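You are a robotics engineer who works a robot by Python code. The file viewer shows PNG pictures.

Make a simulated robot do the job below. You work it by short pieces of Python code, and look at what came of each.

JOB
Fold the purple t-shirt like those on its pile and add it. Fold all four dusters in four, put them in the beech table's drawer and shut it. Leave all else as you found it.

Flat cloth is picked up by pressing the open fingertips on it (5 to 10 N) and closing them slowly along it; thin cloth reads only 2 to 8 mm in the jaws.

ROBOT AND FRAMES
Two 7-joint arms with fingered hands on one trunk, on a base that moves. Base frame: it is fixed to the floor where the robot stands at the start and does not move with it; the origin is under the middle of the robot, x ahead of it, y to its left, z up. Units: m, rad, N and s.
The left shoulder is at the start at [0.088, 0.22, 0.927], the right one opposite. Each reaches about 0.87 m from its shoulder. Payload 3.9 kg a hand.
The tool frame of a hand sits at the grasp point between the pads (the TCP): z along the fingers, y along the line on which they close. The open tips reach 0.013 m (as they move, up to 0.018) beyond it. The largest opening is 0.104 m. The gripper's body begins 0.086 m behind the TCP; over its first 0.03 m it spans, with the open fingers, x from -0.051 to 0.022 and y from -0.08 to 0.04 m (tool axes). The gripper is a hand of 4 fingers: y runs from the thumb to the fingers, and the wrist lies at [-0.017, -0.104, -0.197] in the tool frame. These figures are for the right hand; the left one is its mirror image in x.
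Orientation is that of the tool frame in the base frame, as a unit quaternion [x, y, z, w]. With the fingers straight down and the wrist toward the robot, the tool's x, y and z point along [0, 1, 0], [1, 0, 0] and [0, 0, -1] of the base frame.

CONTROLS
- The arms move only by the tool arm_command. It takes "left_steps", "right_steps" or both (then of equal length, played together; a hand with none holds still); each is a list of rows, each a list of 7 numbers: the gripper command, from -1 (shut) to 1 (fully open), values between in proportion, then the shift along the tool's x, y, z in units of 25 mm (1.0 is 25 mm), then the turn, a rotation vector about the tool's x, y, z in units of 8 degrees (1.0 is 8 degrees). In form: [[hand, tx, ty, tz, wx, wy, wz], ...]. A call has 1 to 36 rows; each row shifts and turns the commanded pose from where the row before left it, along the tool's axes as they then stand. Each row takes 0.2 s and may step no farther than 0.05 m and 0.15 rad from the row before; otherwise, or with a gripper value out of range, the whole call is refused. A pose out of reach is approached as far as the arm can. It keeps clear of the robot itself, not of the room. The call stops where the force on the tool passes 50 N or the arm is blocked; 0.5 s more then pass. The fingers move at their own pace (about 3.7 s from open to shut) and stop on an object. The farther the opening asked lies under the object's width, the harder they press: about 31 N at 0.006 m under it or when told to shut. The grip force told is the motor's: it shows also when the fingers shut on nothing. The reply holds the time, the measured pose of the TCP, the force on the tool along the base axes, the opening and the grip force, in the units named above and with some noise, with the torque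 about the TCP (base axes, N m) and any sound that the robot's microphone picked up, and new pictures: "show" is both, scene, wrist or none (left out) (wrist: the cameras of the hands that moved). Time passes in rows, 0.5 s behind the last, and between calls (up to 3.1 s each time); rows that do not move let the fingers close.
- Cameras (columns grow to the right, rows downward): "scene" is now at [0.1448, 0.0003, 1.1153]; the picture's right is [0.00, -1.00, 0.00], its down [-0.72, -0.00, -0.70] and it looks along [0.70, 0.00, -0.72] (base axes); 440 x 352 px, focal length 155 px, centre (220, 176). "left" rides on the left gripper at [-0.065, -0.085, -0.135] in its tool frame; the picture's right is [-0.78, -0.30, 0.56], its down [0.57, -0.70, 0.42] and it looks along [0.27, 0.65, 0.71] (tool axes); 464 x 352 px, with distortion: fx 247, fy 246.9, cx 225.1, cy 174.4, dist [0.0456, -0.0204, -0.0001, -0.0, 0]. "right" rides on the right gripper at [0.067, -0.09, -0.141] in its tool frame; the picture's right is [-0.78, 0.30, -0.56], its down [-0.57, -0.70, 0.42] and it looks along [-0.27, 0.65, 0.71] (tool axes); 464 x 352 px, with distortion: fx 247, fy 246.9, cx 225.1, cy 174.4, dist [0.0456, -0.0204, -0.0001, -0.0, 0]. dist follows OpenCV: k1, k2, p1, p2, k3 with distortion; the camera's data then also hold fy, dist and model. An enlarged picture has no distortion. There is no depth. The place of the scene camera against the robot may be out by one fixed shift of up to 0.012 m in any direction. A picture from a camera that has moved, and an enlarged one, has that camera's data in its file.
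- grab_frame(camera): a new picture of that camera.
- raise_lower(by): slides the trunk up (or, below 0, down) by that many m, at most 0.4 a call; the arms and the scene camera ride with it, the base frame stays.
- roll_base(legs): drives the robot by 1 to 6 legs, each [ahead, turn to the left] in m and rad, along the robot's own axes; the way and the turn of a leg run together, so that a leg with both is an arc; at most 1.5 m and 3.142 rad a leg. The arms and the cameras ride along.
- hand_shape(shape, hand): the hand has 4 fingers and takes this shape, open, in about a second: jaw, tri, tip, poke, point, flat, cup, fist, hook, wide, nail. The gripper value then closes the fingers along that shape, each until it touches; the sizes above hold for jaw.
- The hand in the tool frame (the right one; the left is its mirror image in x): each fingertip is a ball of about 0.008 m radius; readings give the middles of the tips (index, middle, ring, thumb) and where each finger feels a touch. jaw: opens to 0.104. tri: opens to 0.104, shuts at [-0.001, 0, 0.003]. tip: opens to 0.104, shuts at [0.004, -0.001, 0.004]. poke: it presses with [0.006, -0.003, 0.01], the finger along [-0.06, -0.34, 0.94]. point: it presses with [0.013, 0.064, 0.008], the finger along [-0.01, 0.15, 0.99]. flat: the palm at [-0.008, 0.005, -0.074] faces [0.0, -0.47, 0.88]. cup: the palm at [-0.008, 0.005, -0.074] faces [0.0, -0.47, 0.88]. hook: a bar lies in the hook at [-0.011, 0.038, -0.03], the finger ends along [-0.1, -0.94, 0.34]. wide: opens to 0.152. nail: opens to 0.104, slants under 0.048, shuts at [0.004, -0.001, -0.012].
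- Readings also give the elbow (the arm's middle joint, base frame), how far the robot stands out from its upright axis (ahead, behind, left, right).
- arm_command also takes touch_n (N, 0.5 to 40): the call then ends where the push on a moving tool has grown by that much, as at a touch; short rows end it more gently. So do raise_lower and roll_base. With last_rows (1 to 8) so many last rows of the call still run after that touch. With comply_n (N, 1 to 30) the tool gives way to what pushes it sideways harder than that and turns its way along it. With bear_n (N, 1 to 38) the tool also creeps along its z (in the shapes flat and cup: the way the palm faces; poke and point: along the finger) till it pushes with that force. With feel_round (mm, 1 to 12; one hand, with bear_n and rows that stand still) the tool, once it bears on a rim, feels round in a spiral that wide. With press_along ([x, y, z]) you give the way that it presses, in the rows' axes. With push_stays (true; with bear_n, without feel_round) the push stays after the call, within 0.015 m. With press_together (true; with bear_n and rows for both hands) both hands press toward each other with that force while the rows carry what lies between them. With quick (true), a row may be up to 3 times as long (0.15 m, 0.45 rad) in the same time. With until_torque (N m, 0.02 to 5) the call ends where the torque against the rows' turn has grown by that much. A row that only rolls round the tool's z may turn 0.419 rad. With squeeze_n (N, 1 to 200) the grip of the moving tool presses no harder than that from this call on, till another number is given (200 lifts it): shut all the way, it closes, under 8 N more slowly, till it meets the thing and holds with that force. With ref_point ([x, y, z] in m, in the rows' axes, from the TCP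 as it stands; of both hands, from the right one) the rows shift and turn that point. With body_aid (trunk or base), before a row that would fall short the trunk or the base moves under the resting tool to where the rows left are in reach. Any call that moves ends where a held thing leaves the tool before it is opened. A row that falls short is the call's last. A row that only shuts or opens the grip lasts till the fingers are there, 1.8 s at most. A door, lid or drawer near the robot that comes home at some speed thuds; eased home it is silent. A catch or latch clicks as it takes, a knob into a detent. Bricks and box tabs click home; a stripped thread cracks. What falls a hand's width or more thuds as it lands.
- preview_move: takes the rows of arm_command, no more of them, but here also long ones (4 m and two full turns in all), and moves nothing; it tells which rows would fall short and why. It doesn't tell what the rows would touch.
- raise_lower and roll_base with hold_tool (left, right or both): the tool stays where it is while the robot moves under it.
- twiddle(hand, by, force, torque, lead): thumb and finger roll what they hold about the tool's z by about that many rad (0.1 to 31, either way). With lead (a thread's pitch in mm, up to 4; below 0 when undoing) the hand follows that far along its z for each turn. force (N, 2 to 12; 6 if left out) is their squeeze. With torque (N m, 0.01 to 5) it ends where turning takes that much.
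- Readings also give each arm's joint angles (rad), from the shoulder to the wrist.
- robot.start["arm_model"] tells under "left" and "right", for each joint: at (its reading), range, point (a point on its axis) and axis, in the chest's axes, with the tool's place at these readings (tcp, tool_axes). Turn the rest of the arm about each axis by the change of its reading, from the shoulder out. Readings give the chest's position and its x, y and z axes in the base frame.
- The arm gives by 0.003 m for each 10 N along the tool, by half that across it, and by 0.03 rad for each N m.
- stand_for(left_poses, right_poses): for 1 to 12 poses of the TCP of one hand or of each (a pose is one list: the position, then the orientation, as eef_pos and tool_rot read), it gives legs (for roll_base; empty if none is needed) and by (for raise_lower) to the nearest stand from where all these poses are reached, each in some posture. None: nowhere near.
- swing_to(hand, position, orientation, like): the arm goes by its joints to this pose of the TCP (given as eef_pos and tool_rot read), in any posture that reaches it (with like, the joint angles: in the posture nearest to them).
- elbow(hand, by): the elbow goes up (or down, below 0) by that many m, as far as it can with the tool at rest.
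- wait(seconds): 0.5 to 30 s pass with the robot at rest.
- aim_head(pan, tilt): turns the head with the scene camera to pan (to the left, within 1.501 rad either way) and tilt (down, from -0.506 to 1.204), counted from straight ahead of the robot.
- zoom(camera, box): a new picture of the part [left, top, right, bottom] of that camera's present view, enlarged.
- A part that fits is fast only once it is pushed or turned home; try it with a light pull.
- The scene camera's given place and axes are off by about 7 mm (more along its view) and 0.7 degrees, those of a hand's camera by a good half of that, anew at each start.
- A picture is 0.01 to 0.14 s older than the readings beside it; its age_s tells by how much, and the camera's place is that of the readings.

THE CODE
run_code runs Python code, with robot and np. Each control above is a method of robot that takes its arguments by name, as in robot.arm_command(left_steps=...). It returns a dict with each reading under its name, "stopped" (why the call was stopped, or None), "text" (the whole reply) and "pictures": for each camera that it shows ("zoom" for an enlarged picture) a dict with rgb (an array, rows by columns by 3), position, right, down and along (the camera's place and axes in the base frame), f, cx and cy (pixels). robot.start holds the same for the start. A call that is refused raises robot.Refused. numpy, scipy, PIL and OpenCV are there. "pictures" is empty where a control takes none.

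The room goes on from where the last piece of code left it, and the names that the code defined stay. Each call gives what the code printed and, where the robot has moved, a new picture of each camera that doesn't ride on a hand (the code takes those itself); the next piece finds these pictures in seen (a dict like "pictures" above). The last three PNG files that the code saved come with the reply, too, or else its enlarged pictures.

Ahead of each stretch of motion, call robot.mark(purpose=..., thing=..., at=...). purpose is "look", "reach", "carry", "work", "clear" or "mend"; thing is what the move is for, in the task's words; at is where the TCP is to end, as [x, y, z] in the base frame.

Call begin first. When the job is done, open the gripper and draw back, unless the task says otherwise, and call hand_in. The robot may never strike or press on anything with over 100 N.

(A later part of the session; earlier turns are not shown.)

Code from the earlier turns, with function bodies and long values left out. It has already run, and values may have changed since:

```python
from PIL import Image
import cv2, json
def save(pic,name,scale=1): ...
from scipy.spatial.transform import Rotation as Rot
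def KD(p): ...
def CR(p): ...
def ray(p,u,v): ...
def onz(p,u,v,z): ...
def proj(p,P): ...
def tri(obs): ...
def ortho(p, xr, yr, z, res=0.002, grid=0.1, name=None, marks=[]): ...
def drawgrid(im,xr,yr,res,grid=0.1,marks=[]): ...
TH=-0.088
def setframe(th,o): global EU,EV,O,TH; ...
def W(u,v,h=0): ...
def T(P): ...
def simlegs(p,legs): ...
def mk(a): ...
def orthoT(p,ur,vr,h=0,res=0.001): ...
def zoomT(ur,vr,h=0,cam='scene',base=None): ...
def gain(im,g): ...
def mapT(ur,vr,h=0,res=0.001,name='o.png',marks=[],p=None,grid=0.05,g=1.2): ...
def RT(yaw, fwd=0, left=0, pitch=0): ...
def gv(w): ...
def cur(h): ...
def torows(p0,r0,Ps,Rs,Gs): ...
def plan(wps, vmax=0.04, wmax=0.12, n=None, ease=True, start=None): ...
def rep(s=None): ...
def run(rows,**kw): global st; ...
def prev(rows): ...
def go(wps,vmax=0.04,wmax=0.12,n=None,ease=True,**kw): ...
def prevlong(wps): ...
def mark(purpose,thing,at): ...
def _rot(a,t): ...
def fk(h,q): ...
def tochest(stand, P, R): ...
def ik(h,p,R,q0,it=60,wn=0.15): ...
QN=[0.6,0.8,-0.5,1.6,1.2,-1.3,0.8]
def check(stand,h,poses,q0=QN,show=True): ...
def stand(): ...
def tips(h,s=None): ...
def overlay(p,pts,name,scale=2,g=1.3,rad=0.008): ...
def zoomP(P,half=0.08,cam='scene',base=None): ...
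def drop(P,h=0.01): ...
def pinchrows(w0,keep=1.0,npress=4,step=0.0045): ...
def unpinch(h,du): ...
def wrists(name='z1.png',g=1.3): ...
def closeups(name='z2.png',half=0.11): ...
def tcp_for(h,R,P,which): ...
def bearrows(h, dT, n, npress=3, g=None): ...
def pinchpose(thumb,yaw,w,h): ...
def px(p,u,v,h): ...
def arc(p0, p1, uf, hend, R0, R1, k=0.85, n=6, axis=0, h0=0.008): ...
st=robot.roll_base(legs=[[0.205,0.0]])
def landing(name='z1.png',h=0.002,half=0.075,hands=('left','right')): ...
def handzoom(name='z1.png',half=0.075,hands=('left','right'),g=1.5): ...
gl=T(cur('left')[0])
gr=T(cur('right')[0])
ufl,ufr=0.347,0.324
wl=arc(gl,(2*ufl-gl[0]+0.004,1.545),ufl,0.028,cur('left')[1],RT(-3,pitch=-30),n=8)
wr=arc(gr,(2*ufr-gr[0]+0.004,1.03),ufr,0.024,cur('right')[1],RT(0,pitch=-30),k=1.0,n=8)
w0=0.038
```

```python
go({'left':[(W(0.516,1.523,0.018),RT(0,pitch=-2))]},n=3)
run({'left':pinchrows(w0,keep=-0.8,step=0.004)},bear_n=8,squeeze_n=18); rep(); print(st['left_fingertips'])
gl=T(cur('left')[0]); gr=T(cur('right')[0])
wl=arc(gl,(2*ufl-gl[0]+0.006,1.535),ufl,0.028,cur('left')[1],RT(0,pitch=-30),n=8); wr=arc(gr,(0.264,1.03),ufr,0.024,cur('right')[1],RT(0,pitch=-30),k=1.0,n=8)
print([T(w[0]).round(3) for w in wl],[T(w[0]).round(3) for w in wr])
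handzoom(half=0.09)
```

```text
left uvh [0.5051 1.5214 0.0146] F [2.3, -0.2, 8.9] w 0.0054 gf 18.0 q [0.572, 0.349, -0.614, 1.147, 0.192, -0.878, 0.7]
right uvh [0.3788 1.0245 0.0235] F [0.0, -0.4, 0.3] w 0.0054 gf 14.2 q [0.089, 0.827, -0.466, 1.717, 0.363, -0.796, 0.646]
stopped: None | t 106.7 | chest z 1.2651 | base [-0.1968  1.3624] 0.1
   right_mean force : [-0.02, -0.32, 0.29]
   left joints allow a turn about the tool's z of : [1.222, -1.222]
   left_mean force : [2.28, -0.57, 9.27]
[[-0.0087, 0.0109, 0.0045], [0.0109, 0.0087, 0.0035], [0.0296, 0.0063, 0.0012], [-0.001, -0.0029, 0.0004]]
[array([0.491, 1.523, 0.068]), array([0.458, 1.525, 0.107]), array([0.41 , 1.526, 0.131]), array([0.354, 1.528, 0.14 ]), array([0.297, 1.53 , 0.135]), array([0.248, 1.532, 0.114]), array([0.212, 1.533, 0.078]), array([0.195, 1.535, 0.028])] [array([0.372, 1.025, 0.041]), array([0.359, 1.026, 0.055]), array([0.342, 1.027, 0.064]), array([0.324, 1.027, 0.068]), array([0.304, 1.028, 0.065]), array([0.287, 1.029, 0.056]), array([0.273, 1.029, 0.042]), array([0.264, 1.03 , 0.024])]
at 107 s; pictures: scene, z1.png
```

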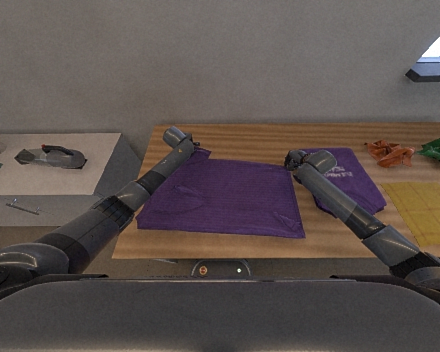

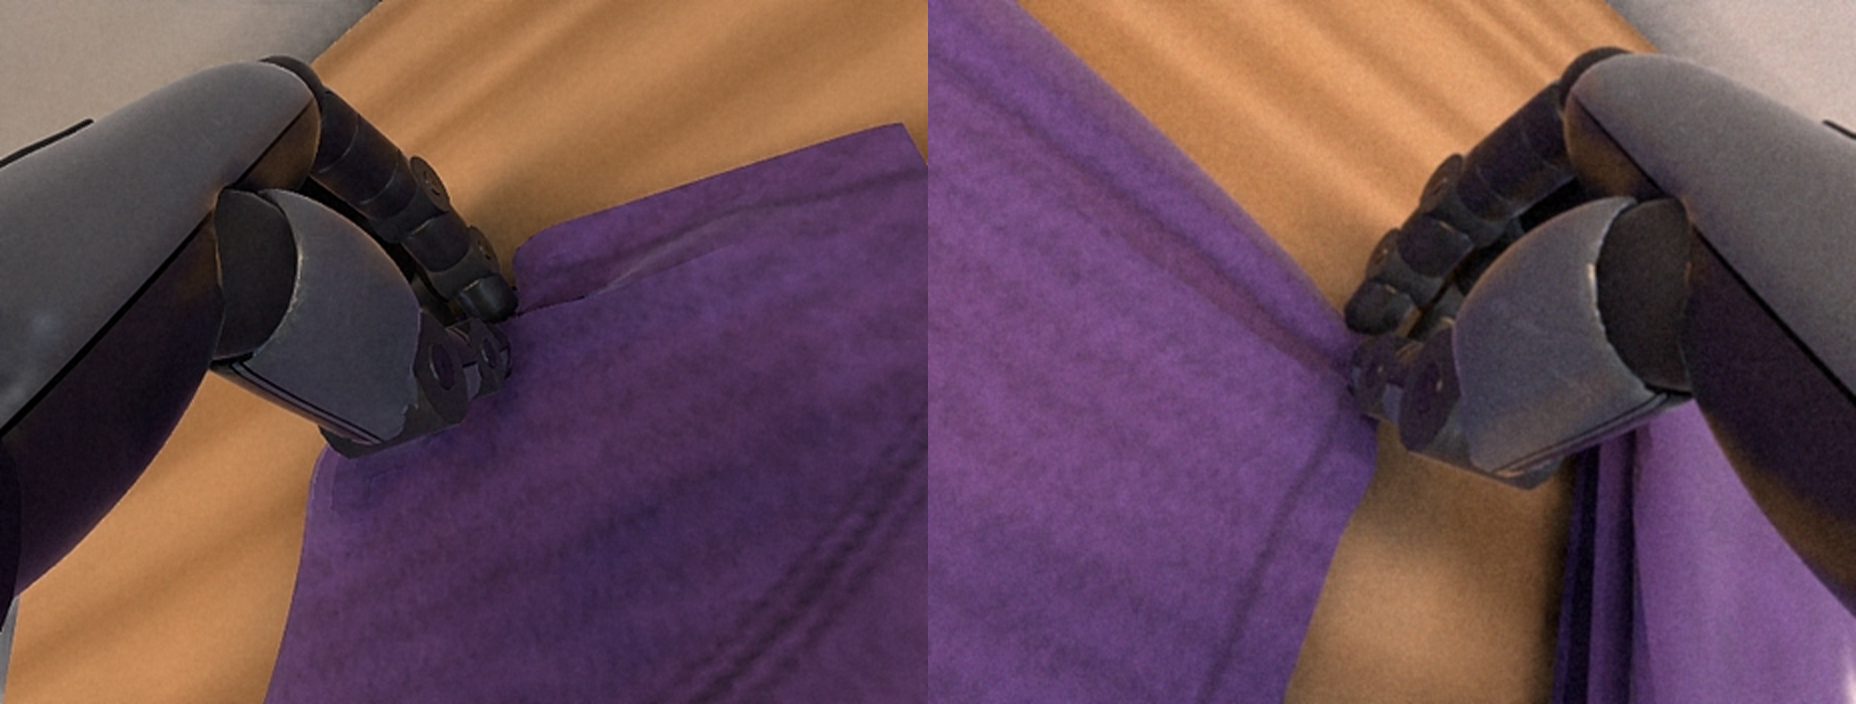

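```python
rows=plan({'left':wl,'right':wr},vmax=0.028); t=prev(rows); print(t)
mark('work','purple t-shirt',wl[-1][0]); run(rows); rep()
handzoom(half=0.12); ZA=mapT((0.0,0.56),(0.95,1.8),res=0.0008,name='o1.png',h=0.004)
```

```text
every row is in reach
left fingertips at the last pose, as now bent (base frame): [[0.852, 1.179, 0.829], [0.852, 1.198, 0.83], [0.849, 1.218, 0.83], [0.839, 1.187, 0.826]]
right fingertips at the last pose, as now bent (base frame): [[0.881, 0.685, 0.828], [0.877, 0.666, 0.828], [0.871, 0.648, 0.829], [0.866, 0.679, 0.825]]
left uvh [0.1923 1.5354 0.0247] F [0.5, -0.5, 0.7] w 0.0026 gf 17.6 q [-0.698, 0.391, -0.456, 1.977, -1.375, -0.36, 1.58]
right uvh [0.2645 1.0301 0.0241] F [0.2, -0.2, 0.3] w 0.0051 gf 14.1 q [-0.538, 0.414, -0.162, 1.904, -0.333, -0.183, 0.688]
stopped: None | t 110.9 | chest z 1.2649 | base [-0.1968  1.3624] 0.1
   left joints allow a turn about the tool's z of : [6.109, -0.698]
   right joints allow a turn about the tool's z of : [0.349, -5.411]
at 111 s; pictures: scene, z1.png, o1.png
```

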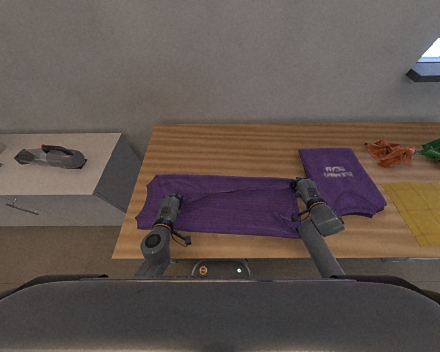

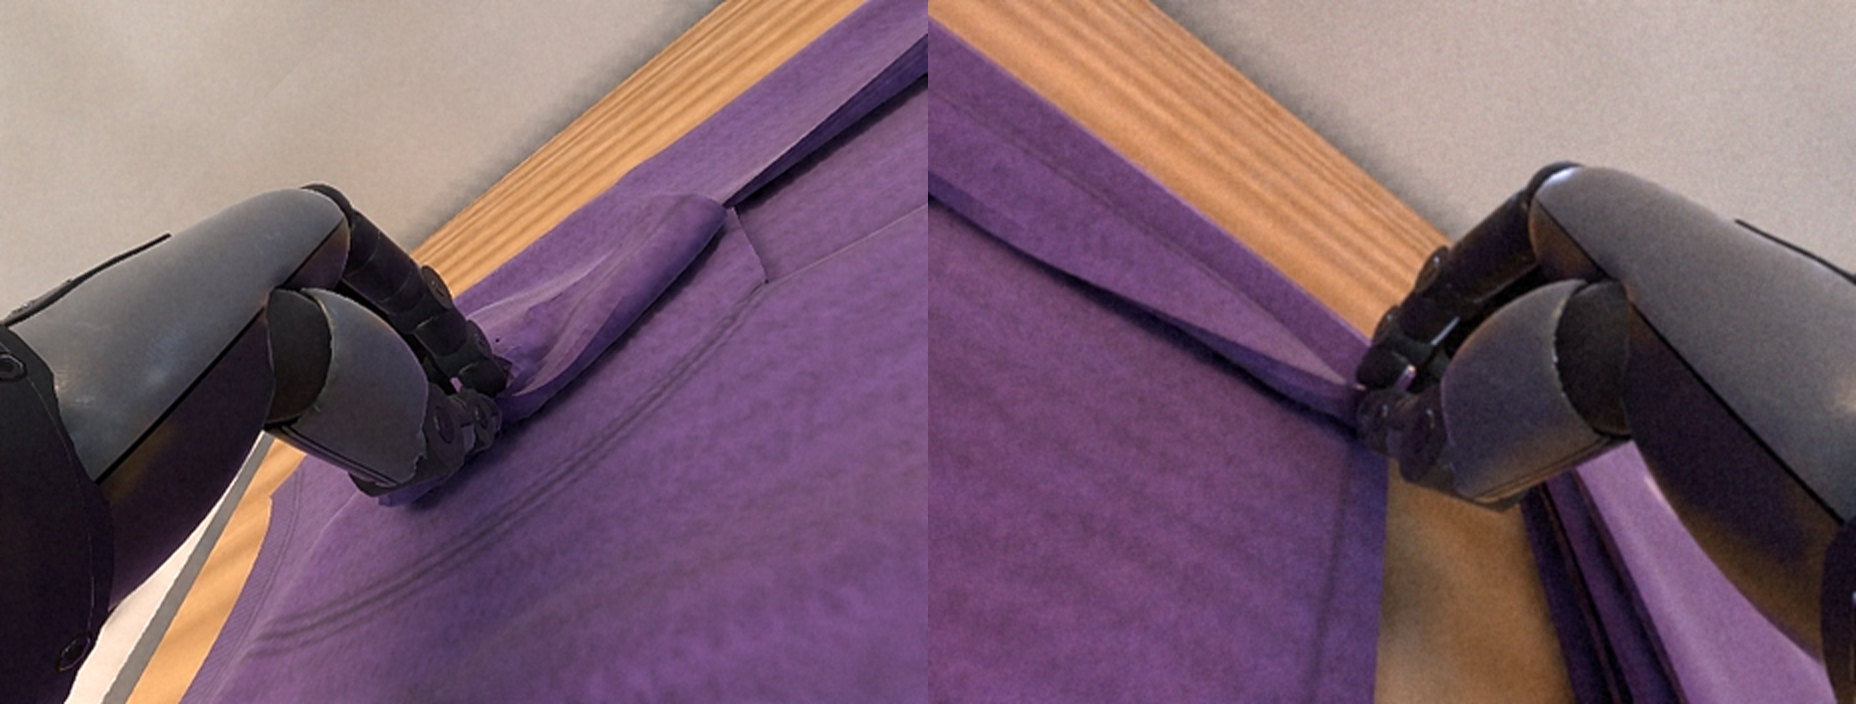

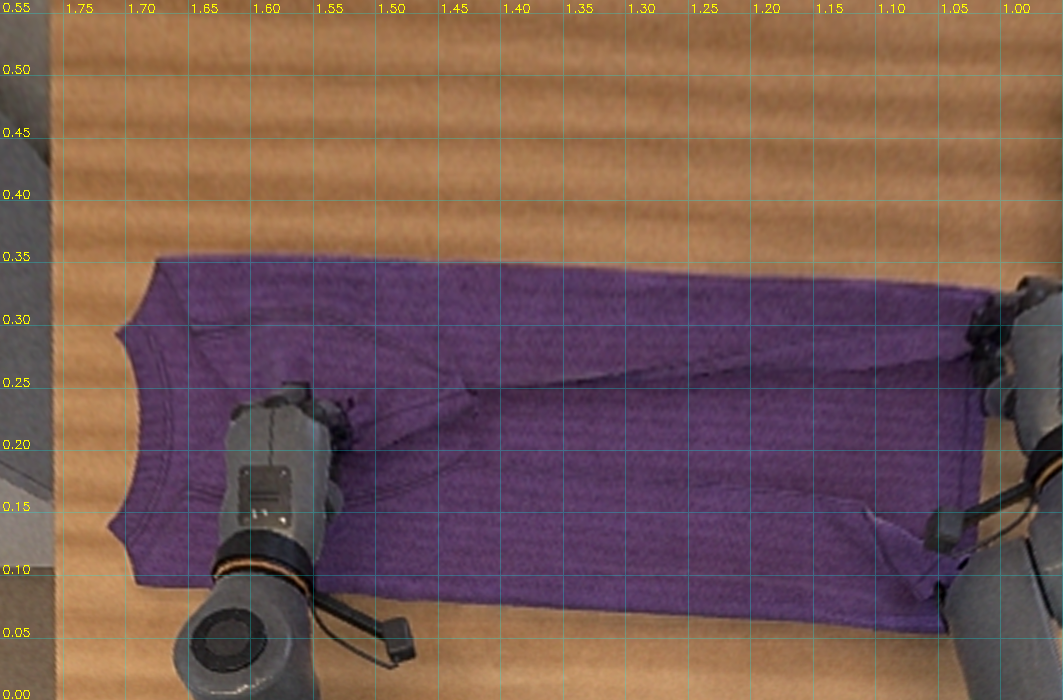

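```python
def fingers_at(P,R,w):
    return np.array(P)-R.apply([0,w/2+0.008,0.004])
fl=T(tips('left')[:2].mean(0)); fr=T(tips('right')[:2].mean(0)); print(fl,fr)
def rel(f,du,hs):
    out=[]
    for k,(d,hh,pt,w) in enumerate([(0,0,-26,0.012),(0.3*du,hs,-5,0.018),(du,hs,8,0.02)]):
        R=RT(0,pitch=pt); out.append((fingers_at(W(f[0]+d,f[1],f[2]+hh),R,w),R,gv(w)))
    return out
mark('clear','purple t-shirt',W(0.1,1.535,0.03))
rows=plan({'left':rel(fl,-0.085,-0.001),'right':rel(fr,-0.045,-0.003)},vmax=0.014,n=11); t=prev(rows); print(t)
run(rows); rep()
handzoom(half=0.12); ZA=mapT((0.0,0.56),(0.95,1.8),res=0.0008,name='o1.png',h=0.004)
```

```text
[0.2021 1.5372 0.0258] [0.2742 1.0285 0.0259]
every row is in reach
left fingertips at the last pose, as now bent (base frame): [[0.759, 1.189, 0.829], [0.759, 1.208, 0.83], [0.756, 1.228, 0.833], [0.747, 1.199, 0.834]]
right fingertips at the last pose, as now bent (base frame): [[0.827, 0.688, 0.827], [0.823, 0.669, 0.828], [0.819, 0.651, 0.831], [0.813, 0.682, 0.833]]
left uvh [0.1005 1.5376 0.0314] F [0.1, 0.2, 0.3] w 0.0195 gf 0.1 q [-0.564, 0.716, -0.668, 2.421, -0.223, -1.176, 0.852]
right uvh [0.2117 1.029  0.0285] F [0.4, -0.2, 0.0] w 0.0186 gf 0.0 q [-0.351, 1.07, -0.349, 2.18, 0.417, -0.93, 0.759]
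stopped: None | t 113.7 | chest z 1.2648 | base [-0.1968  1.3624] 0.1
   left joints allow a turn about the tool's z of : [5.411, -1.396]
   right joints allow a turn about the tool's z of : [1.92, -3.84]
at 114 s; pictures: scene, z1.png, o1.png
```

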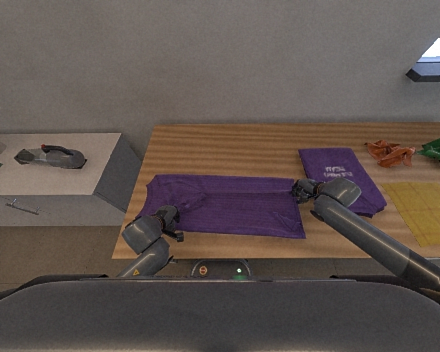

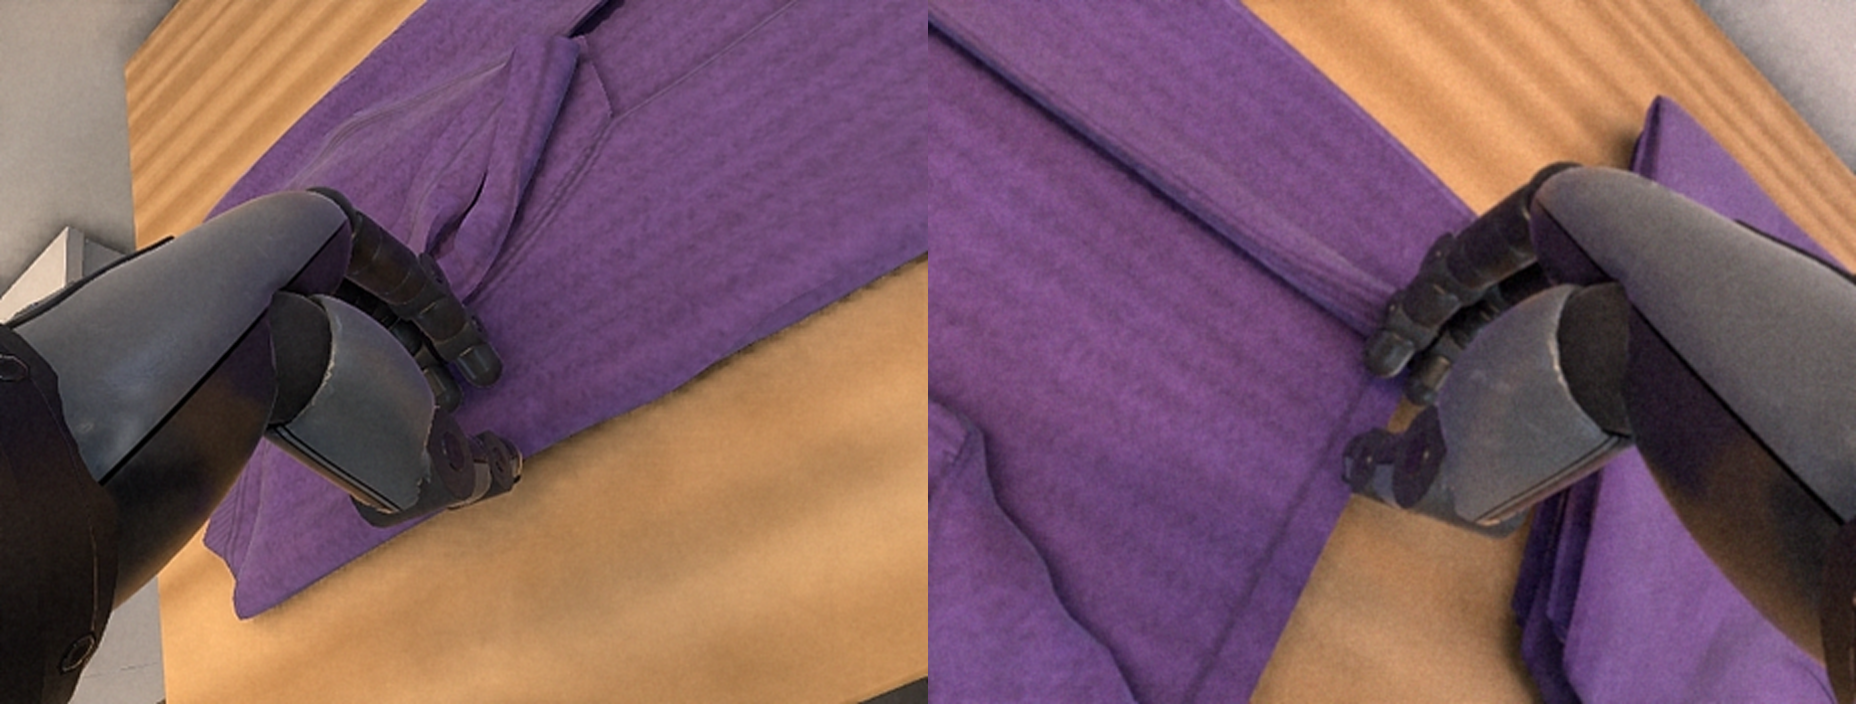

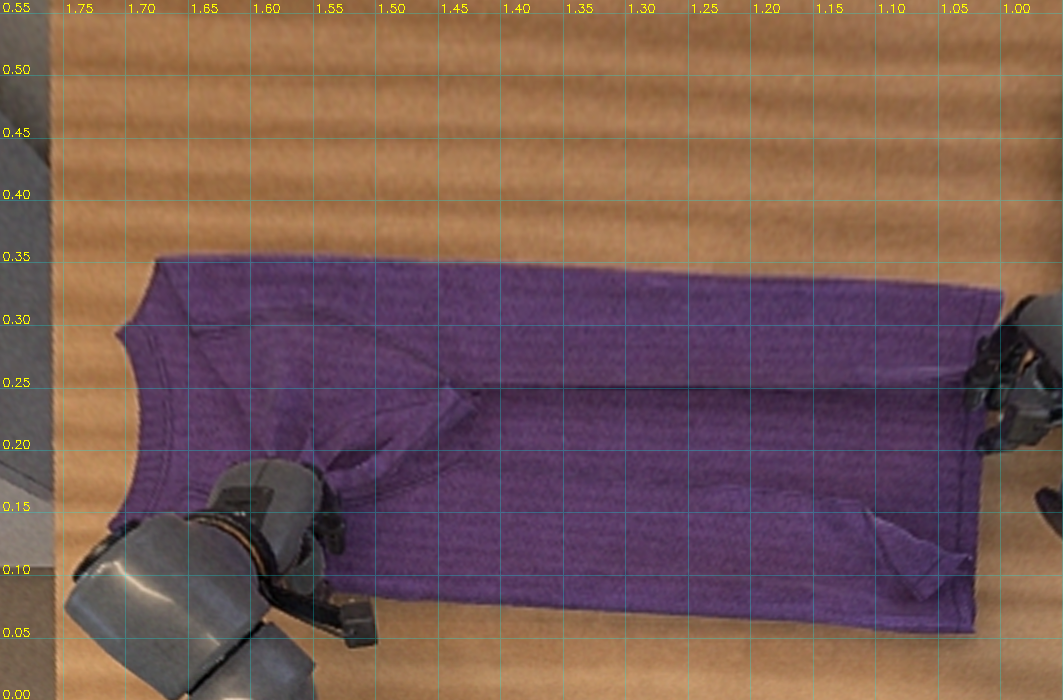

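```python
def segd(a,b,c,d):
    s=np.linspace(0,1,9)[:,None]; P=a+(b-a)*s; e=d-c; t=np.clip(((P-c)@e)/(e@e+1e-12),0,1)[:,None]
    return np.linalg.norm(P-(c+t*e),axis=1).min()
def caps(h,q):
    p,R,pts,axs=fk(h,q); sx=1 if h=='right' else -1
    cam=p+R@[0.067*sx,-0.09,-0.14]
    return [(pts[2],pts[3],0.058),(pts[3],pts[5],0.05),(pts[5],p+R@[-0.012*sx,0.0,-0.09],0.045),(p+R@[-0.012*sx,0.01,-0.09],p+R@[-0.01*sx,0,-0.02],0.035),(cam,cam,0.025)]
def clear(ql,qr):
    A,B=caps('left',ql),caps('right',qr)
    d=min(segd(a,b,c,d_)-r1-r2 for a,b,r1 in A for c,d_,r2 in B)
    tor=1
    for C in (A,B):
        for a,b,r1 in C[1:]:
            P=a+(b-a)*np.linspace(0,1,7)[:,None]; D_=np.maximum(np.abs(P-[0,0,-0.1])-[0.135,0.15,0.2],0); tor=min(tor,np.linalg.norm(D_,axis=1).min()-r1)
    return d,tor
def both(s_,pl,pr,ql=QN,qr=QN):
    a=check(s_,'left',[pl],q0=ql,show=False)[0]; b=check(s_,'right',[pr],q0=qr,show=False)[0]
    d,tor=clear(a[0],b[0]); return dict(err=round(max(a[1],b[1]),3),mg=(round(a[2],2),round(b[2],2)),arm=round(d,3),tor=round(tor,3),ql=a[0].round(2),qr=b[0].round(2))
st0=((W(0.115,1.675,0.016),RT(-75)),(W(0.325,1.66,0.016),RT(80)))
ap=((W(0.10,1.33,0.22),RT(-85,pitch=10)),(W(0.31,1.32,0.22),RT(85,pitch=-10)))
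en=((W(0.085,1.04,0.03),RT(-95,pitch=25)),(W(0.295,1.03,0.03),RT(90,pitch=-25)))
for u_ in (-0.197,-0.27):
  for z_ in (1.266,1.19):
    print('--- u',u_,'z',z_)
    for hd in (0,12,24): print('start',hd,both((u_,1.362,hd,z_),*st0))
    for hd in (20,0,-20): print('apex',hd,both((u_,1.362,hd,z_),*ap))
    for hd in (0,-12,-24): print('end',hd,both((u_,1.362,hd,z_),*en))
```

```text
p.float64(0.01), np.float64(0.82)), 'arm': np.float64(0.058), 'tor': np.float64(0.111), 'ql': array([ 0.08,  0.83, -0.59,  2.5 ,  0.78, -1.68,  0.19]), 'qr': array([ 1.  ,  0.44, -0.88,  1.66,  1.58, -1.19, -0.67])}
end 0 {'err': np.float64(0.05), 'mg': (np.float64(0.01), np.float64(0.41)), 'arm': np.float64(0.06), 'tor': np.float64(0.098), 'ql': array([ 1.26, -0.39, -1.62,  0.98,  1.21, -1.08,  0.1 ]), 'qr': array([ 0.34,  0.82, -0.22,  1.1 ,  1.94, -1.6 , -1.75])}
end -12 {'err': np.float64(0.0), 'mg': (np.float64(0.23), np.float64(0.37)), 'arm': np.float64(0.019), 'tor': np.float64(0.128), 'ql': array([ 1.16, -0.17, -1.55,  1.24,  1.06, -1.15,  0.27]), 'qr': array([ 0.68,  0.6 , -0.43,  0.81,  1.86, -1.64, -1.81])}
end -24 {'err': np.float64(0.017), 'mg': (np.float64(0.49), np.float64(0.25)), 'arm': np.float64(-0.006), 'tor': np.float64(0.146), 'ql': array([ 1.05,  0.09, -1.47,  1.47,  0.94, -1.22,  0.4 ]), 'qr': array([ 1.03,  0.24, -0.37,  0.29,  1.59, -1.7 , -2.  ])}
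--- u -0.197 z 1.19
start 0 {'err': np.float64(0.0), 'mg': (np.float64(0.18), np.float64(0.25)), 'arm': np.float64(0.089), 'tor': np.float64(0.143), 'ql': array([-0.65,  1.08,  0.21,  2.33,  1.58, -1.14, -1.06]), 'qr': array([ 1.27, -0.15, -1.31,  0.85,  1.35, -0.75, -0.23])}
start 12 {'err': np.float64(0.0), 'mg': (np.float64(0.26), np.float64(0.58)), 'arm': np.float64(0.089), 'tor': np.float64(0.16), 'ql': array([-0.14,  1.26, -0.25,  2.25,  1.62, -1.08, -1.  ]), 'qr': array([ 1.05,  0.18, -1.17,  1.23,  1.03, -0.85, -0.01])}
start 24 {'err': np.float64(0.0), 'mg': (np.float64(0.38), np.float64(0.85)), 'arm': np.float64(0.089), 'tor': np.float64(0.177), 'ql': array([ 0.29,  1.09, -0.61,  2.13,  1.56, -1.18, -0.97]), 'qr': array([ 0.85,  0.45, -1.03,  1.5 ,  0.89, -0.93,  0.1 ])}
apex 20 {'err': np.float64(0.0), 'mg': (np.float64(0.18), np.float64(0.22)), 'arm': np.float64(0.091), 'tor': np.float64(0.06), 'ql': array([ 1.38,  0.54, -1.13,  2.34,  1.46, -1.26,  0.22]), 'qr': array([ 0.09,  1.25,  0.1 ,  2.3 ,  1.76, -1.16, -0.42])}
apex 0 {'err': np.float64(0.043), 'mg': (np.float64(0.01), np.float64(0.46)), 'arm': np.float64(0.068), 'tor': np.float64(0.099), 'ql': array([ 1.08,  0.86, -0.93,  2.5 ,  1.37, -1.39,  0.4 ]), 'qr': array([ 0.77,  0.92, -0.54,  2.05,  1.65, -1.23, -0.43])}
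apex -20 {'err': np.float64(0.179), 'mg': (np.float64(0.01), np.float64(0.75)), 'arm': np.float64(-0.004), 'tor': np.float64(0.17), 'ql': array([ 0.37,  1.2 , -0.27,  2.5 ,  1.39, -1.48,  0.41]), 'qr': array([ 1.12,  0.48, -0.81,  1.7 ,  1.67, -1.25, -0.58])}
end 0 {'err': np.float64(0.0), 'mg': (np.float64(0.05), np.float64(0.41)), 'arm': np.float64(0.039), 'tor': np.float64(0.116), 'ql': array([ 1.5 , -0.35, -1.53,  1.19,  1.37, -1.13,  0.2 ]), 'qr': array([ 0.28,  0.94, -0.14,  1.34,  2.03, -1.6 , -1.57])}
end -12 {'err': np.float64(0.0), 'mg': (np.float64(0.32), np.float64(0.38)), 'arm': np.float64(0.034), 'tor': np.float64(0.141), 'ql': array([ 1.37, -0.08, -1.5 ,  1.42,  1.22, -1.2 ,  0.36]), 'qr': array([ 0.62,  0.76, -0.41,  1.14,  1.98, -1.62, -1.59])}
end -24 {'err': np.float64(0.0), 'mg': (np.float64(0.58), np.float64(0.32)), 'arm': np.float64(0.014), 'tor': np.float64(0.16), 'ql': array([ 1.24,  0.18, -1.45,  1.64,  1.11, -1.26,  0.49]), 'qr': array([ 0.94,  0.45, -0.56,  0.75,  1.89, -1.69, -1.71])}
--- u -0.27 z 1.266
start 0 {'err': np.float64(0.096), 'mg': (np.float64(0.52), np.float64(0.01)), 'arm': np.float64(0.11), 'tor': np.float64(0.1), 'ql': array([-0.21,  1.17, -0.27,  2.  ,  1.6 , -0.96, -1.12]), 'qr': array([ 1.22, -0.39, -1.24,  0.17,  1.66, -0.69, -0.82])}
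start 12 {'err': np.float64(0.025), 'mg': (np.float64(0.63), np.float64(0.12)), 'arm': np.float64(0.079), 'tor': np.float64(0.124), 'ql': array([ 0.18,  1.02, -0.56,  1.89,  1.51, -1.08, -1.09]), 'qr': array([ 1.25, -0.28, -1.14,  0.15,  1.67, -0.69, -0.82])}
start 24 {'err': np.float64(0.0), 'mg': (np.float64(0.79), np.float64(0.67)), 'arm': np.float64(0.089), 'tor': np.float64(0.158), 'ql': array([ 0.47,  0.82, -0.78,  1.73,  1.48, -1.16, -1.11]), 'qr': array([ 0.92,  0.26, -1.  ,  0.96,  1.12, -0.75, -0.3 ])}
apex 20 {'err': np.float64(0.0), 'mg': (np.float64(0.44), np.float64(0.52)), 'arm': np.float64(0.091), 'tor': np.float64(0.129), 'ql': array([ 1.24,  0.44, -1.23,  2.07,  1.33, -1.22, -0.01]), 'qr': array([ 0.26,  1.11, -0.17,  2.  ,  1.66, -1.15, -0.63])}
apex 0 {'err': np.float64(0.0), 'mg': (np.float64(0.15), np.float64(0.8)), 'arm': np.float64(0.091), 'tor': np.float64(0.138), 'ql': array([ 0.96,  0.83, -1.06,  2.37,  1.21, -1.28,  0.15]), 'qr': array([ 0.8 ,  0.74, -0.63,  1.7 ,  1.59, -1.21, -0.68])}
apex -20 {'err': np.float64(0.06), 'mg': (np.float64(0.01), np.float64(0.66)), 'arm': np.float64(0.075), 'tor': np.float64(0.148), 'ql': array([ 0.36,  1.09, -0.56,  2.5 ,  1.11, -1.4 ,  0.18]), 'qr': array([ 1.15,  0.26, -0.84,  1.23,  1.65, -1.24, -0.88])}
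end 0 {'err': np.float64(0.102), 'mg': (np.float64(0.01), np.float64(0.2)), 'arm': np.float64(0.046), 'tor': np.float64(0.103), 'ql': array([ 1.34, -0.39, -1.59,  0.68,  1.4 , -1.04, -0.16]), 'qr': array([ 0.89,  0.59, -0.11,  0.24,  1.57, -1.74, -2.05])}
end -12 {'err': np.float64(0.037), 'mg': (np.float64(0.23), np.float64(0.31)), 'arm': np.float64(0.0), 'tor': np.float64(0.132), 'ql': array([ 1.2 , -0.18, -1.49,  1.05,  1.17, -1.11,  0.06]), 'qr': array([ 0.86,  0.44, -0.24,  0.54,  1.6 , -1.7 , -1.87])}
end -24 {'err': np.float64(0.066), 'mg': (np.float64(0.53), np.float64(0.25)), 'arm': np.float64(-0.001), 'tor': np.float64(0.153), 'ql': array([ 1.06,  0.13, -1.4 ,  1.34,  1.02, -1.19,  0.21]), 'qr': array([ 1.09,  0.21, -0.39,  0.29,  1.59, -1.64, -1.95])}
--- u -0.27 z 1.19
start 0 {'err': np.float64(0.05), 'mg': (np.float64(0.37), np.float64(0.01)), 'arm': np.float64(0.092), 'tor': np.float64(0.109), 'ql': array([-0.31,  1.24, -0.03,  2.15,  1.67, -1.07, -1.01]), 'qr': array([ 1.39, -0.39, -1.16,  0.21,  1.64, -0.79, -0.73])}
start 12 {'err': np.float64(0.0), 'mg': (np.float64(0.47), np.float64(0.43)), 'arm': np.float64(0.089), 'tor': np.float64(0.162), 'ql': array([ 0.18,  1.14, -0.44,  2.05,  1.6 , -1.15, -0.97]), 'qr': array([ 1.2 ,  0.02, -1.1 ,  0.75,  1.33, -0.82, -0.39])}
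start 24 {'err': np.float64(0.0), 'mg': (np.float64(0.62), np.float64(0.78)), 'arm': np.float64(0.089), 'tor': np.float64(0.179), 'ql': array([ 0.53,  0.93, -0.73,  1.89,  1.57, -1.22, -0.98]), 'qr': array([ 0.95,  0.38, -0.96,  1.2 ,  1.08, -0.89, -0.16])}
apex 20 {'err': np.float64(0.0), 'mg': (np.float64(0.42), np.float64(0.49)), 'arm': np.float64(0.091), 'tor': np.float64(0.129), 'ql': array([ 1.41,  0.49, -1.12,  2.09,  1.54, -1.25,  0.02]), 'qr': array([ 0.35,  1.18, -0.09,  2.02,  1.76, -1.24, -0.53])}
apex 0 {'err': np.float64(0.0), 'mg': (np.float64(0.13), np.float64(0.73)), 'arm': np.float64(0.091), 'tor': np.float64(0.138), 'ql': array([ 1.17,  0.89, -0.96,  2.39,  1.47, -1.3 ,  0.21]), 'qr': array([ 0.92,  0.79, -0.59,  1.73,  1.68, -1.28, -0.58])}
apex -20 {'err': np.float64(0.069), 'mg': (np.float64(0.01), np.float64(0.7)), 'arm': np.float64(0.058), 'tor': np.float64(0.162), 'ql': array([ 0.59,  1.24, -0.42,  2.5 ,  1.47, -1.4 ,  0.28]), 'qr': array([ 1.26,  0.3 , -0.8 ,  1.27,  1.71, -1.3 , -0.78])}
end 0 {'err': np.float64(0.001), 'mg': (np.float64(0.01), np.float64(0.32)), 'arm': np.float64(0.017), 'tor': np.float64(0.109), 'ql': array([ 1.51, -0.39, -1.49,  0.92,  1.47, -1.13, -0.05]), 'qr': array([ 0.63,  0.82, -0.27,  0.89,  1.95, -1.68, -1.68])}
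end -12 {'err': np.float64(0.008), 'mg': (np.float64(0.34), np.float64(0.2)), 'arm': np.float64(-0.021), 'tor': np.float64(0.16), 'ql': array([ 1.36, -0.06, -1.44,  1.25,  1.28, -1.19,  0.15]), 'qr': array([ 1.11,  0.44, -0.23,  0.24,  1.58, -1.78, -1.92])}
end -24 {'err': np.float64(0.039), 'mg': (np.float64(0.63), np.float64(0.29)), 'arm': np.float64(-0.003), 'tor': np.float64(0.181), 'ql': array([ 1.22,  0.23, -1.38,  1.52,  1.16, -1.26,  0.29]), 'qr': array([ 1.13,  0.26, -0.33,  0.39,  1.58, -1.72, -1.82])}
at 114 s; pictures: none, as the robot has not moved
```

```python
mark('reach','purple t-shirt',W(0.115,1.675,0.05))
rows=plan({'left':[(W(0.105,1.545,0.07),None),(W(0.14,1.66,0.16),RT(-65),gv(0.04))],'right':[(W(0.215,1.03,0.07),None),(W(0.36,1.14,0.2),RT(45),gv(0.04))]},vmax=0.04)
print(prev(rows)); run(rows); rep()
ZA=mapT((0.0,0.5),(0.9,1.8),res=0.0008,name='o1.png',h=0.005)
Zs=zoomT((0.05,0.4),(1.35,1.76)); overlay(Zs,[],'z1.png',g=1.5)
```

```text
left hand would fall short: row 3, 4, 5, 6, 7, 8, 9, 10, 11, 12, 13 (row 3: the arm would meet the robot's body; short by 0.014 m and 0.087 rad; another posture of the arm reaches the last pose; with body_aid the robot looks for a place from which the rows are in reach)
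left fingertips at the last pose, as now bent (base frame): [[0.798, 1.298, 0.959], [0.816, 1.305, 0.959], [0.835, 1.31, 0.963], [0.794, 1.335, 0.96]]
right fingertips at the last pose, as now bent (base frame): [[0.984, 0.796, 0.999], [0.996, 0.781, 0.999], [1.009, 0.766, 1.003], [0.961, 0.767, 1.0]]
left uvh [0.1053 1.5475 0.0741] F [0.2, -0.1, 0.3] w 0.0221 gf 0.0 q [-0.738, 0.147, -0.496, 2.508, -0.251, -1.292, 0.211]
right uvh [0.2207 1.032  0.092 ] F [0.1, -0.3, 0.1] w 0.0211 gf 0.1 q [-0.365, 1.194, -0.211, 2.307, 0.602, -0.981, 0.7]
stopped: None | t 115.4 | chest z 1.2659 | base [-0.1968  1.3624] 0.1
   left joints allow a turn about the tool's z of : [0.0, 0.0]
   left hand out of reach, approached as far as the arm can : row 3 (row 3: the arm would meet the robot's body; short by 0.014 m and 0.087 rad)
   right joints allow a turn about the tool's z of : [1.222, -3.84]
at 115 s; pictures: scene, o1.png, z1.png
```

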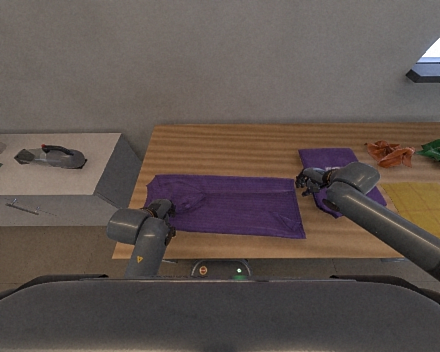

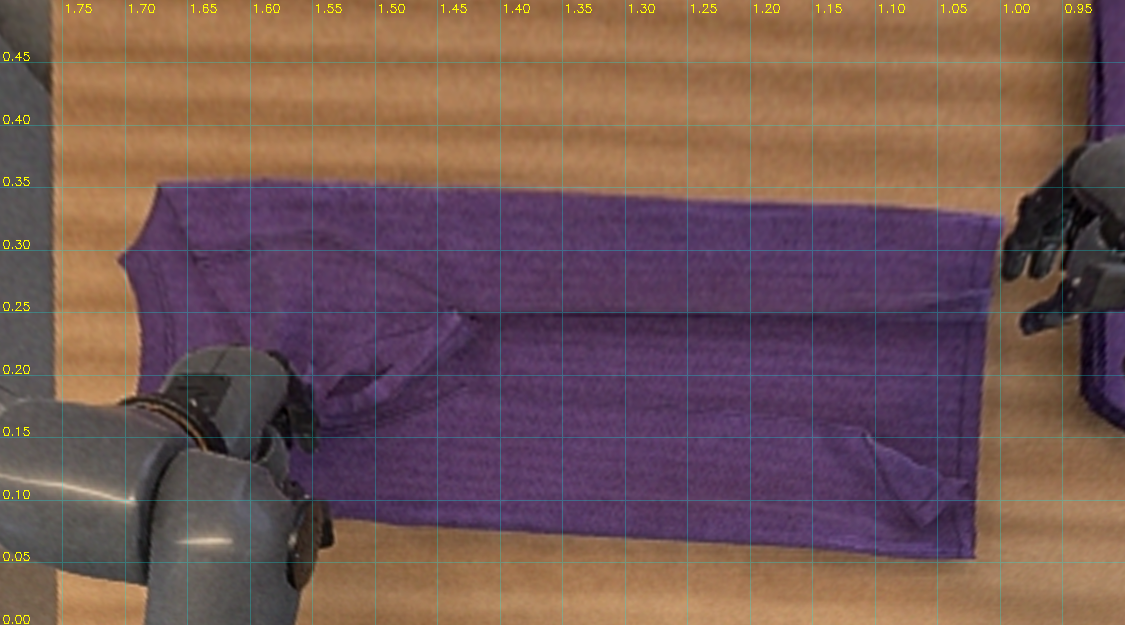

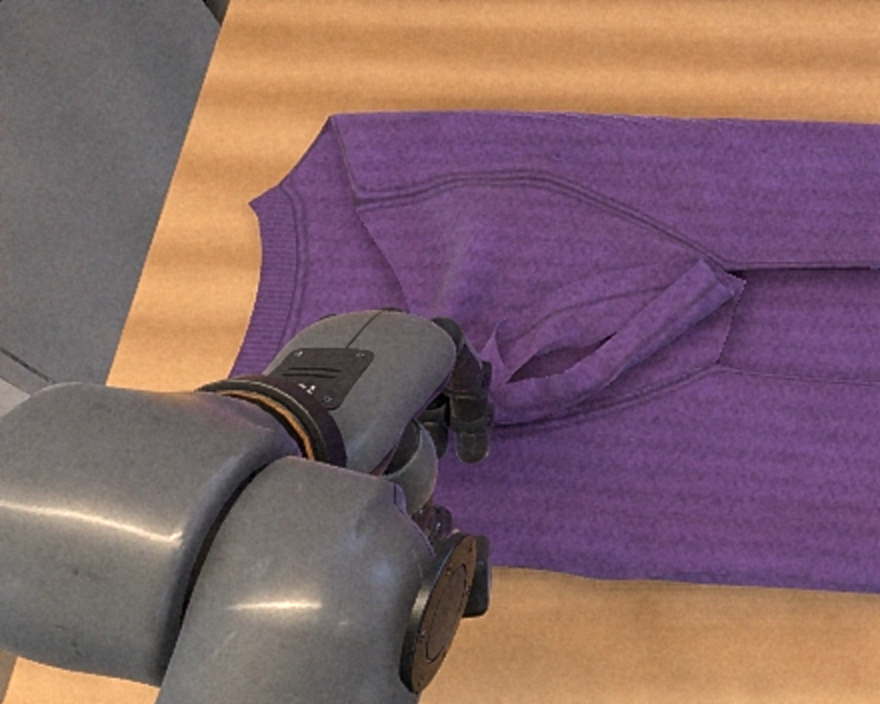

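```python
def safe(rows,**kw):
    t=prev(rows)
    if 'every row' not in t: print('NOT RUN:',t.split('left fingertips')[0].split('right fingertips')[0]); return False
    run(rows,**kw); return True
def sgo(wps,vmax=0.04,wmax=0.12,n=None,ease=True,**kw): return safe(plan(wps,vmax,wmax,n,ease),**kw)
def seqcheck(items,ql=QN,qr=QN):
    for nm,s_,pl,pr in items:
        r_=both(s_,pl,pr,ql,qr); ql,qr=r_['ql'],r_['qr']
        print('%-8s'%nm,'err %.3f mg %.2f %.2f arm %.3f tor %.3f'%(r_['err'],*r_['mg'],r_['arm'],r_['tor']),ql,qr)
for u_,z_,h0,h1 in [(-0.24,1.2,22,-6),(-0.23,1.2,18,0),(-0.25,1.18,22,-3)]:
    A=(u_,1.35,h0,z_); B=(u_,1.35,h1,z_); print(A,B)
    seqcheck([('grip',A,(W(0.115,1.675,0.016),RT(-85)),(W(0.325,1.66,0.016),RT(80))),
     ('pulled',A,(W(0.117,1.72,0.03),RT(-85)),(W(0.327,1.705,0.03),RT(80))),
     ('up',A,(W(0.112,1.6,0.16),RT(-85)),(W(0.322,1.585,0.16),RT(82))),
     ('apex',A,(W(0.105,1.42,0.22),RT(-90)),(W(0.315,1.41,0.22),RT(85))),
     ('past',A,(W(0.10,1.28,0.2),RT(-95,pitch=10)),(W(0.31,1.27,0.2),RT(88,pitch=-10))),
     ('past B',B,(W(0.10,1.28,0.2),RT(-95,pitch=10)),(W(0.31,1.27,0.2),RT(88,pitch=-10))),
     ('down',B,(W(0.093,1.15,0.12),RT(-95,pitch=20)),(W(0.303,1.14,0.12),RT(92,pitch=-20))),
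     ('end',B,(W(0.088,1.075,0.03),RT(-100,pitch=25)),(W(0.298,1.07,0.03),RT(95,pitch=-25)))])
```

```text
(-0.24, 1.35, 22, 1.2) (-0.24, 1.35, -6, 1.2)
grip     err 0.000 mg 0.59 0.73 arm 0.087 tor 0.170 [ 0.46  1.02 -0.69  1.92  1.66 -1.28 -1.18] [ 0.96  0.32 -1.03  1.21  1.03 -0.87 -0.08]
pulled   err 0.000 mg 0.67 0.60 arm 0.087 tor 0.169 [ 0.52  1.1  -0.69  1.84  1.78 -1.3  -1.28] [ 1.1   0.2  -1.08  1.    1.12 -0.83 -0.1 ]
up       err 0.000 mg 0.29 0.81 arm 0.091 tor 0.228 [ 0.72  1.16 -0.68  2.22  1.84 -1.28 -0.8 ] [ 1.04  0.72 -0.96  1.71  1.24 -1.06  0.04]
apex     err 0.000 mg 0.21 0.42 arm 0.093 tor 0.158 [ 1.11  0.81 -0.93  2.3   1.69 -1.21 -0.33] [ 0.8   1.26 -0.65  2.09  1.62 -1.11 -0.18]
past     err 0.000 mg 0.47 0.41 arm 0.099 tor 0.099 [ 1.48  0.36 -1.24  2.04  1.56 -1.16 -0.09] [ 0.01  1.37  0.1   2.1   1.96 -1.11 -0.71]
past B   err 0.000 mg 0.06 0.75 arm 0.099 tor 0.117 [ 1.27  0.96 -1.16  2.45  1.44 -1.14  0.2 ] [ 0.93  0.79 -0.68  1.73  1.76 -1.26 -0.72]
down     err 0.000 mg 0.57 0.56 arm 0.091 tor 0.124 [ 1.45  0.37 -1.44  1.95  1.32 -1.16  0.34] [ 0.66  0.83 -0.45  1.49  1.95 -1.44 -1.23]
end      err 0.000 mg 0.37 0.38 arm 0.042 tor 0.142 [ 1.4  -0.03 -1.54  1.44  1.31 -1.13  0.14] [ 0.68  0.72 -0.44  1.02  1.96 -1.62 -1.64]
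(-0.23, 1.35, 18, 1.2) (-0.23, 1.35, 0, 1.2)
grip     err 0.000 mg 0.51 0.64 arm 0.087 tor 0.165 [ 0.31  1.11 -0.57  2.01  1.67 -1.25 -1.17] [ 1.01  0.24 -1.09  1.15  1.06 -0.84 -0.09]
pulled   err 0.000 mg 0.59 0.50 arm 0.087 tor 0.164 [ 0.34  1.19 -0.56  1.93  1.79 -1.28 -1.28] [ 1.16  0.1  -1.15  0.92  1.19 -0.79 -0.12]
up       err 0.000 mg 0.21 0.84 arm 0.091 tor 0.213 [ 0.54  1.25 -0.52  2.31  1.85 -1.27 -0.79] [ 1.12  0.64 -1.03  1.67  1.25 -1.04  0.04]
apex     err 0.000 mg 0.12 0.44 arm 0.093 tor 0.144 [ 1.01  0.9  -0.86  2.4   1.66 -1.22 -0.28] [ 0.91  1.19 -0.75  2.07  1.6  -1.1  -0.17]
past     err 0.000 mg 0.38 0.41 arm 0.099 tor 0.096 [ 1.44  0.44 -1.23  2.13  1.52 -1.17 -0.01] [ 0.2   1.38 -0.09  2.1   1.96 -1.08 -0.7 ]
past B   err 0.000 mg 0.12 0.63 arm 0.099 tor 0.109 [ 1.32  0.82 -1.19  2.39  1.45 -1.14  0.18] [ 0.79  0.95 -0.58  1.88  1.78 -1.23 -0.67]
down     err 0.000 mg 0.63 0.59 arm 0.096 tor 0.100 [ 1.51  0.24 -1.45  1.88  1.36 -1.14  0.3 ] [ 0.46  0.95 -0.3   1.63  1.97 -1.42 -1.2 ]
end      err 0.000 mg 0.23 0.41 arm 0.050 tor 0.127 [ 1.45 -0.17 -1.55  1.35  1.35 -1.12  0.09] [ 0.47  0.85 -0.3   1.21  2.   -1.59 -1.59]
(-0.25, 1.35, 22, 1.18) (-0.25, 1.35, -3, 1.18)
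grip     err 0.000 mg 0.59 0.74 arm 0.087 tor 0.176 [ 0.51  1.03 -0.69  1.92  1.69 -1.3  -1.15] [ 0.99  0.34 -1.01  1.22  1.06 -0.9  -0.09]
pulled   err 0.000 mg 0.67 0.61 arm 0.087 tor 0.174 [ 0.57  1.11 -0.7   1.84  1.81 -1.32 -1.25] [ 1.13  0.21 -1.06  1.    1.15 -0.86 -0.12]
up       err 0.000 mg 0.32 0.83 arm 0.091 tor 0.232 [ 0.78  1.15 -0.68  2.19  1.88 -1.3  -0.79] [ 1.08  0.73 -0.94  1.68  1.28 -1.09  0.02]
apex     err 0.000 mg 0.25 0.47 arm 0.093 tor 0.167 [ 1.16  0.8  -0.91  2.26  1.75 -1.23 -0.34] [ 0.85  1.26 -0.64  2.05  1.66 -1.15 -0.2 ]
past     err 0.000 mg 0.51 0.45 arm 0.099 tor 0.108 [ 1.52  0.36 -1.2   2.01  1.63 -1.17 -0.11] [ 0.08  1.36  0.1   2.06  1.97 -1.16 -0.69]
past B   err 0.000 mg 0.13 0.72 arm 0.099 tor 0.128 [ 1.35  0.91 -1.15  2.38  1.54 -1.14  0.15] [ 0.92  0.85 -0.63  1.74  1.79 -1.28 -0.7 ]
down     err 0.000 mg 0.62 0.55 arm 0.090 tor 0.127 [ 1.52  0.33 -1.42  1.89  1.41 -1.16  0.28] [ 0.63  0.88 -0.39  1.51  1.97 -1.46 -1.2 ]
end      err 0.000 mg 0.32 0.38 arm 0.043 tor 0.146 [ 1.47 -0.08 -1.52  1.39  1.39 -1.14  0.08] [ 0.64  0.79 -0.38  1.09  1.99 -1.63 -1.59]
at 115 s; pictures: none, as the robot has not moved
```

```python
def carried(sfrom,sto,P,R):
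    # the pose that, riding along from stand sfrom to sto, ends at (P,R)
    p,Rm=tochest(sto,P,R); c=W(sfrom[0],sfrom[1]); c[2]=sfrom[3]; Rc=Rot.from_euler('z',TH+np.radians(sfrom[2]))
    return c+Rc.apply(p),Rc*Rot.from_matrix(Rm)
s0=stand(); legs=[[-0.045,float(np.radians(22-s0[2]))]]
e=simlegs(np.array(st['robot x, y, heading']),legs); A=(*T(list(e[:2]))[:2],22,1.2); print(A)
w0=0.042
pl=carried(s0,A,W(0.115,1.672,0.07),RT(-85)); pr=carried(s0,A,W(0.325,1.655,0.07),RT(80)); print(T(pl[0]),T(pr[0]))
ok=sgo({'left':[(W(0.18,1.55,0.09),RT(-25,pitch=5),gv(0.03)),(pl[0],pl[1],gv(w0))],'right':[(W(0.30,1.10,0.14),RT(20),gv(0.03)),(pr[0],pr[1],gv(w0))]},vmax=0.045,wmax=0.14)
rep()
if ok:
    st=robot.roll_base(legs=legs); rep()
    st=robot.raise_lower(by=float(1.2-st['chest position'][2])); rep(); print(st['stands out'])
    LP=landing(half=0.1,h=0.005); closeups(half=0.12)
```

```text
(np.float64(-0.24069541042941073), np.float64(1.353820040451044), 22, 1.2)
[0.252  1.5246 0.1359] [0.4405 1.4303 0.1359]
left uvh [0.2528 1.5245 0.1365] F [0.0, -0.1, 0.1] w 0.041 gf 0.1 q [0.265, 0.644, -0.248, 2.012, 1.388, -1.745, -1.089]
right uvh [0.4409 1.43   0.1362] F [-0.2, -0.3, 0.4] w 0.0397 gf 0.1 q [0.949, 0.354, -0.916, 1.347, 0.99, -1.014, -0.049]
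stopped: None | t 119.1 | chest z 1.2651 | base [-0.1968  1.3624] 0.1
   left joints allow a turn about the tool's z of : [2.618, -2.967]
   right joints allow a turn about the tool's z of : [1.745, -0.698]
left uvh [0.1157 1.6688 0.1361] F [0.3, -0.1, 0.5] w 0.0413 gf 0.1 q [0.267, 0.644, -0.251, 2.011, 1.389, -1.749, -1.094]
right uvh [0.3255 1.6504 0.1361] F [-0.1, -0.4, 0.4] w 0.0397 gf 0.0 q [0.948, 0.354, -0.916, 1.349, 0.986, -1.012, -0.047]
stopped: None | t 121.2 | chest z 1.2651 | base [-0.2404  1.348 ] 21.3
left uvh [0.1157 1.6698 0.0715] F [0.2, -0.1, 0.2] w 0.0413 gf 0.1 q [0.269, 0.646, -0.25, 2.009, 1.391, -1.749, -1.093]
right uvh [0.3251 1.6508 0.0725] F [0.2, -0.1, 0.3] w 0.0397 gf 0.1 q [0.948, 0.354, -0.913, 1.351, 0.984, -1.016, -0.047]
stopped: None | t 122.6 | chest z 1.2001 | base [-0.2403  1.348 ] 21.4
[0.7, 0.24, 0.46, 0.33]
at 123 s; pictures: scene, z1.png, z2.png
```

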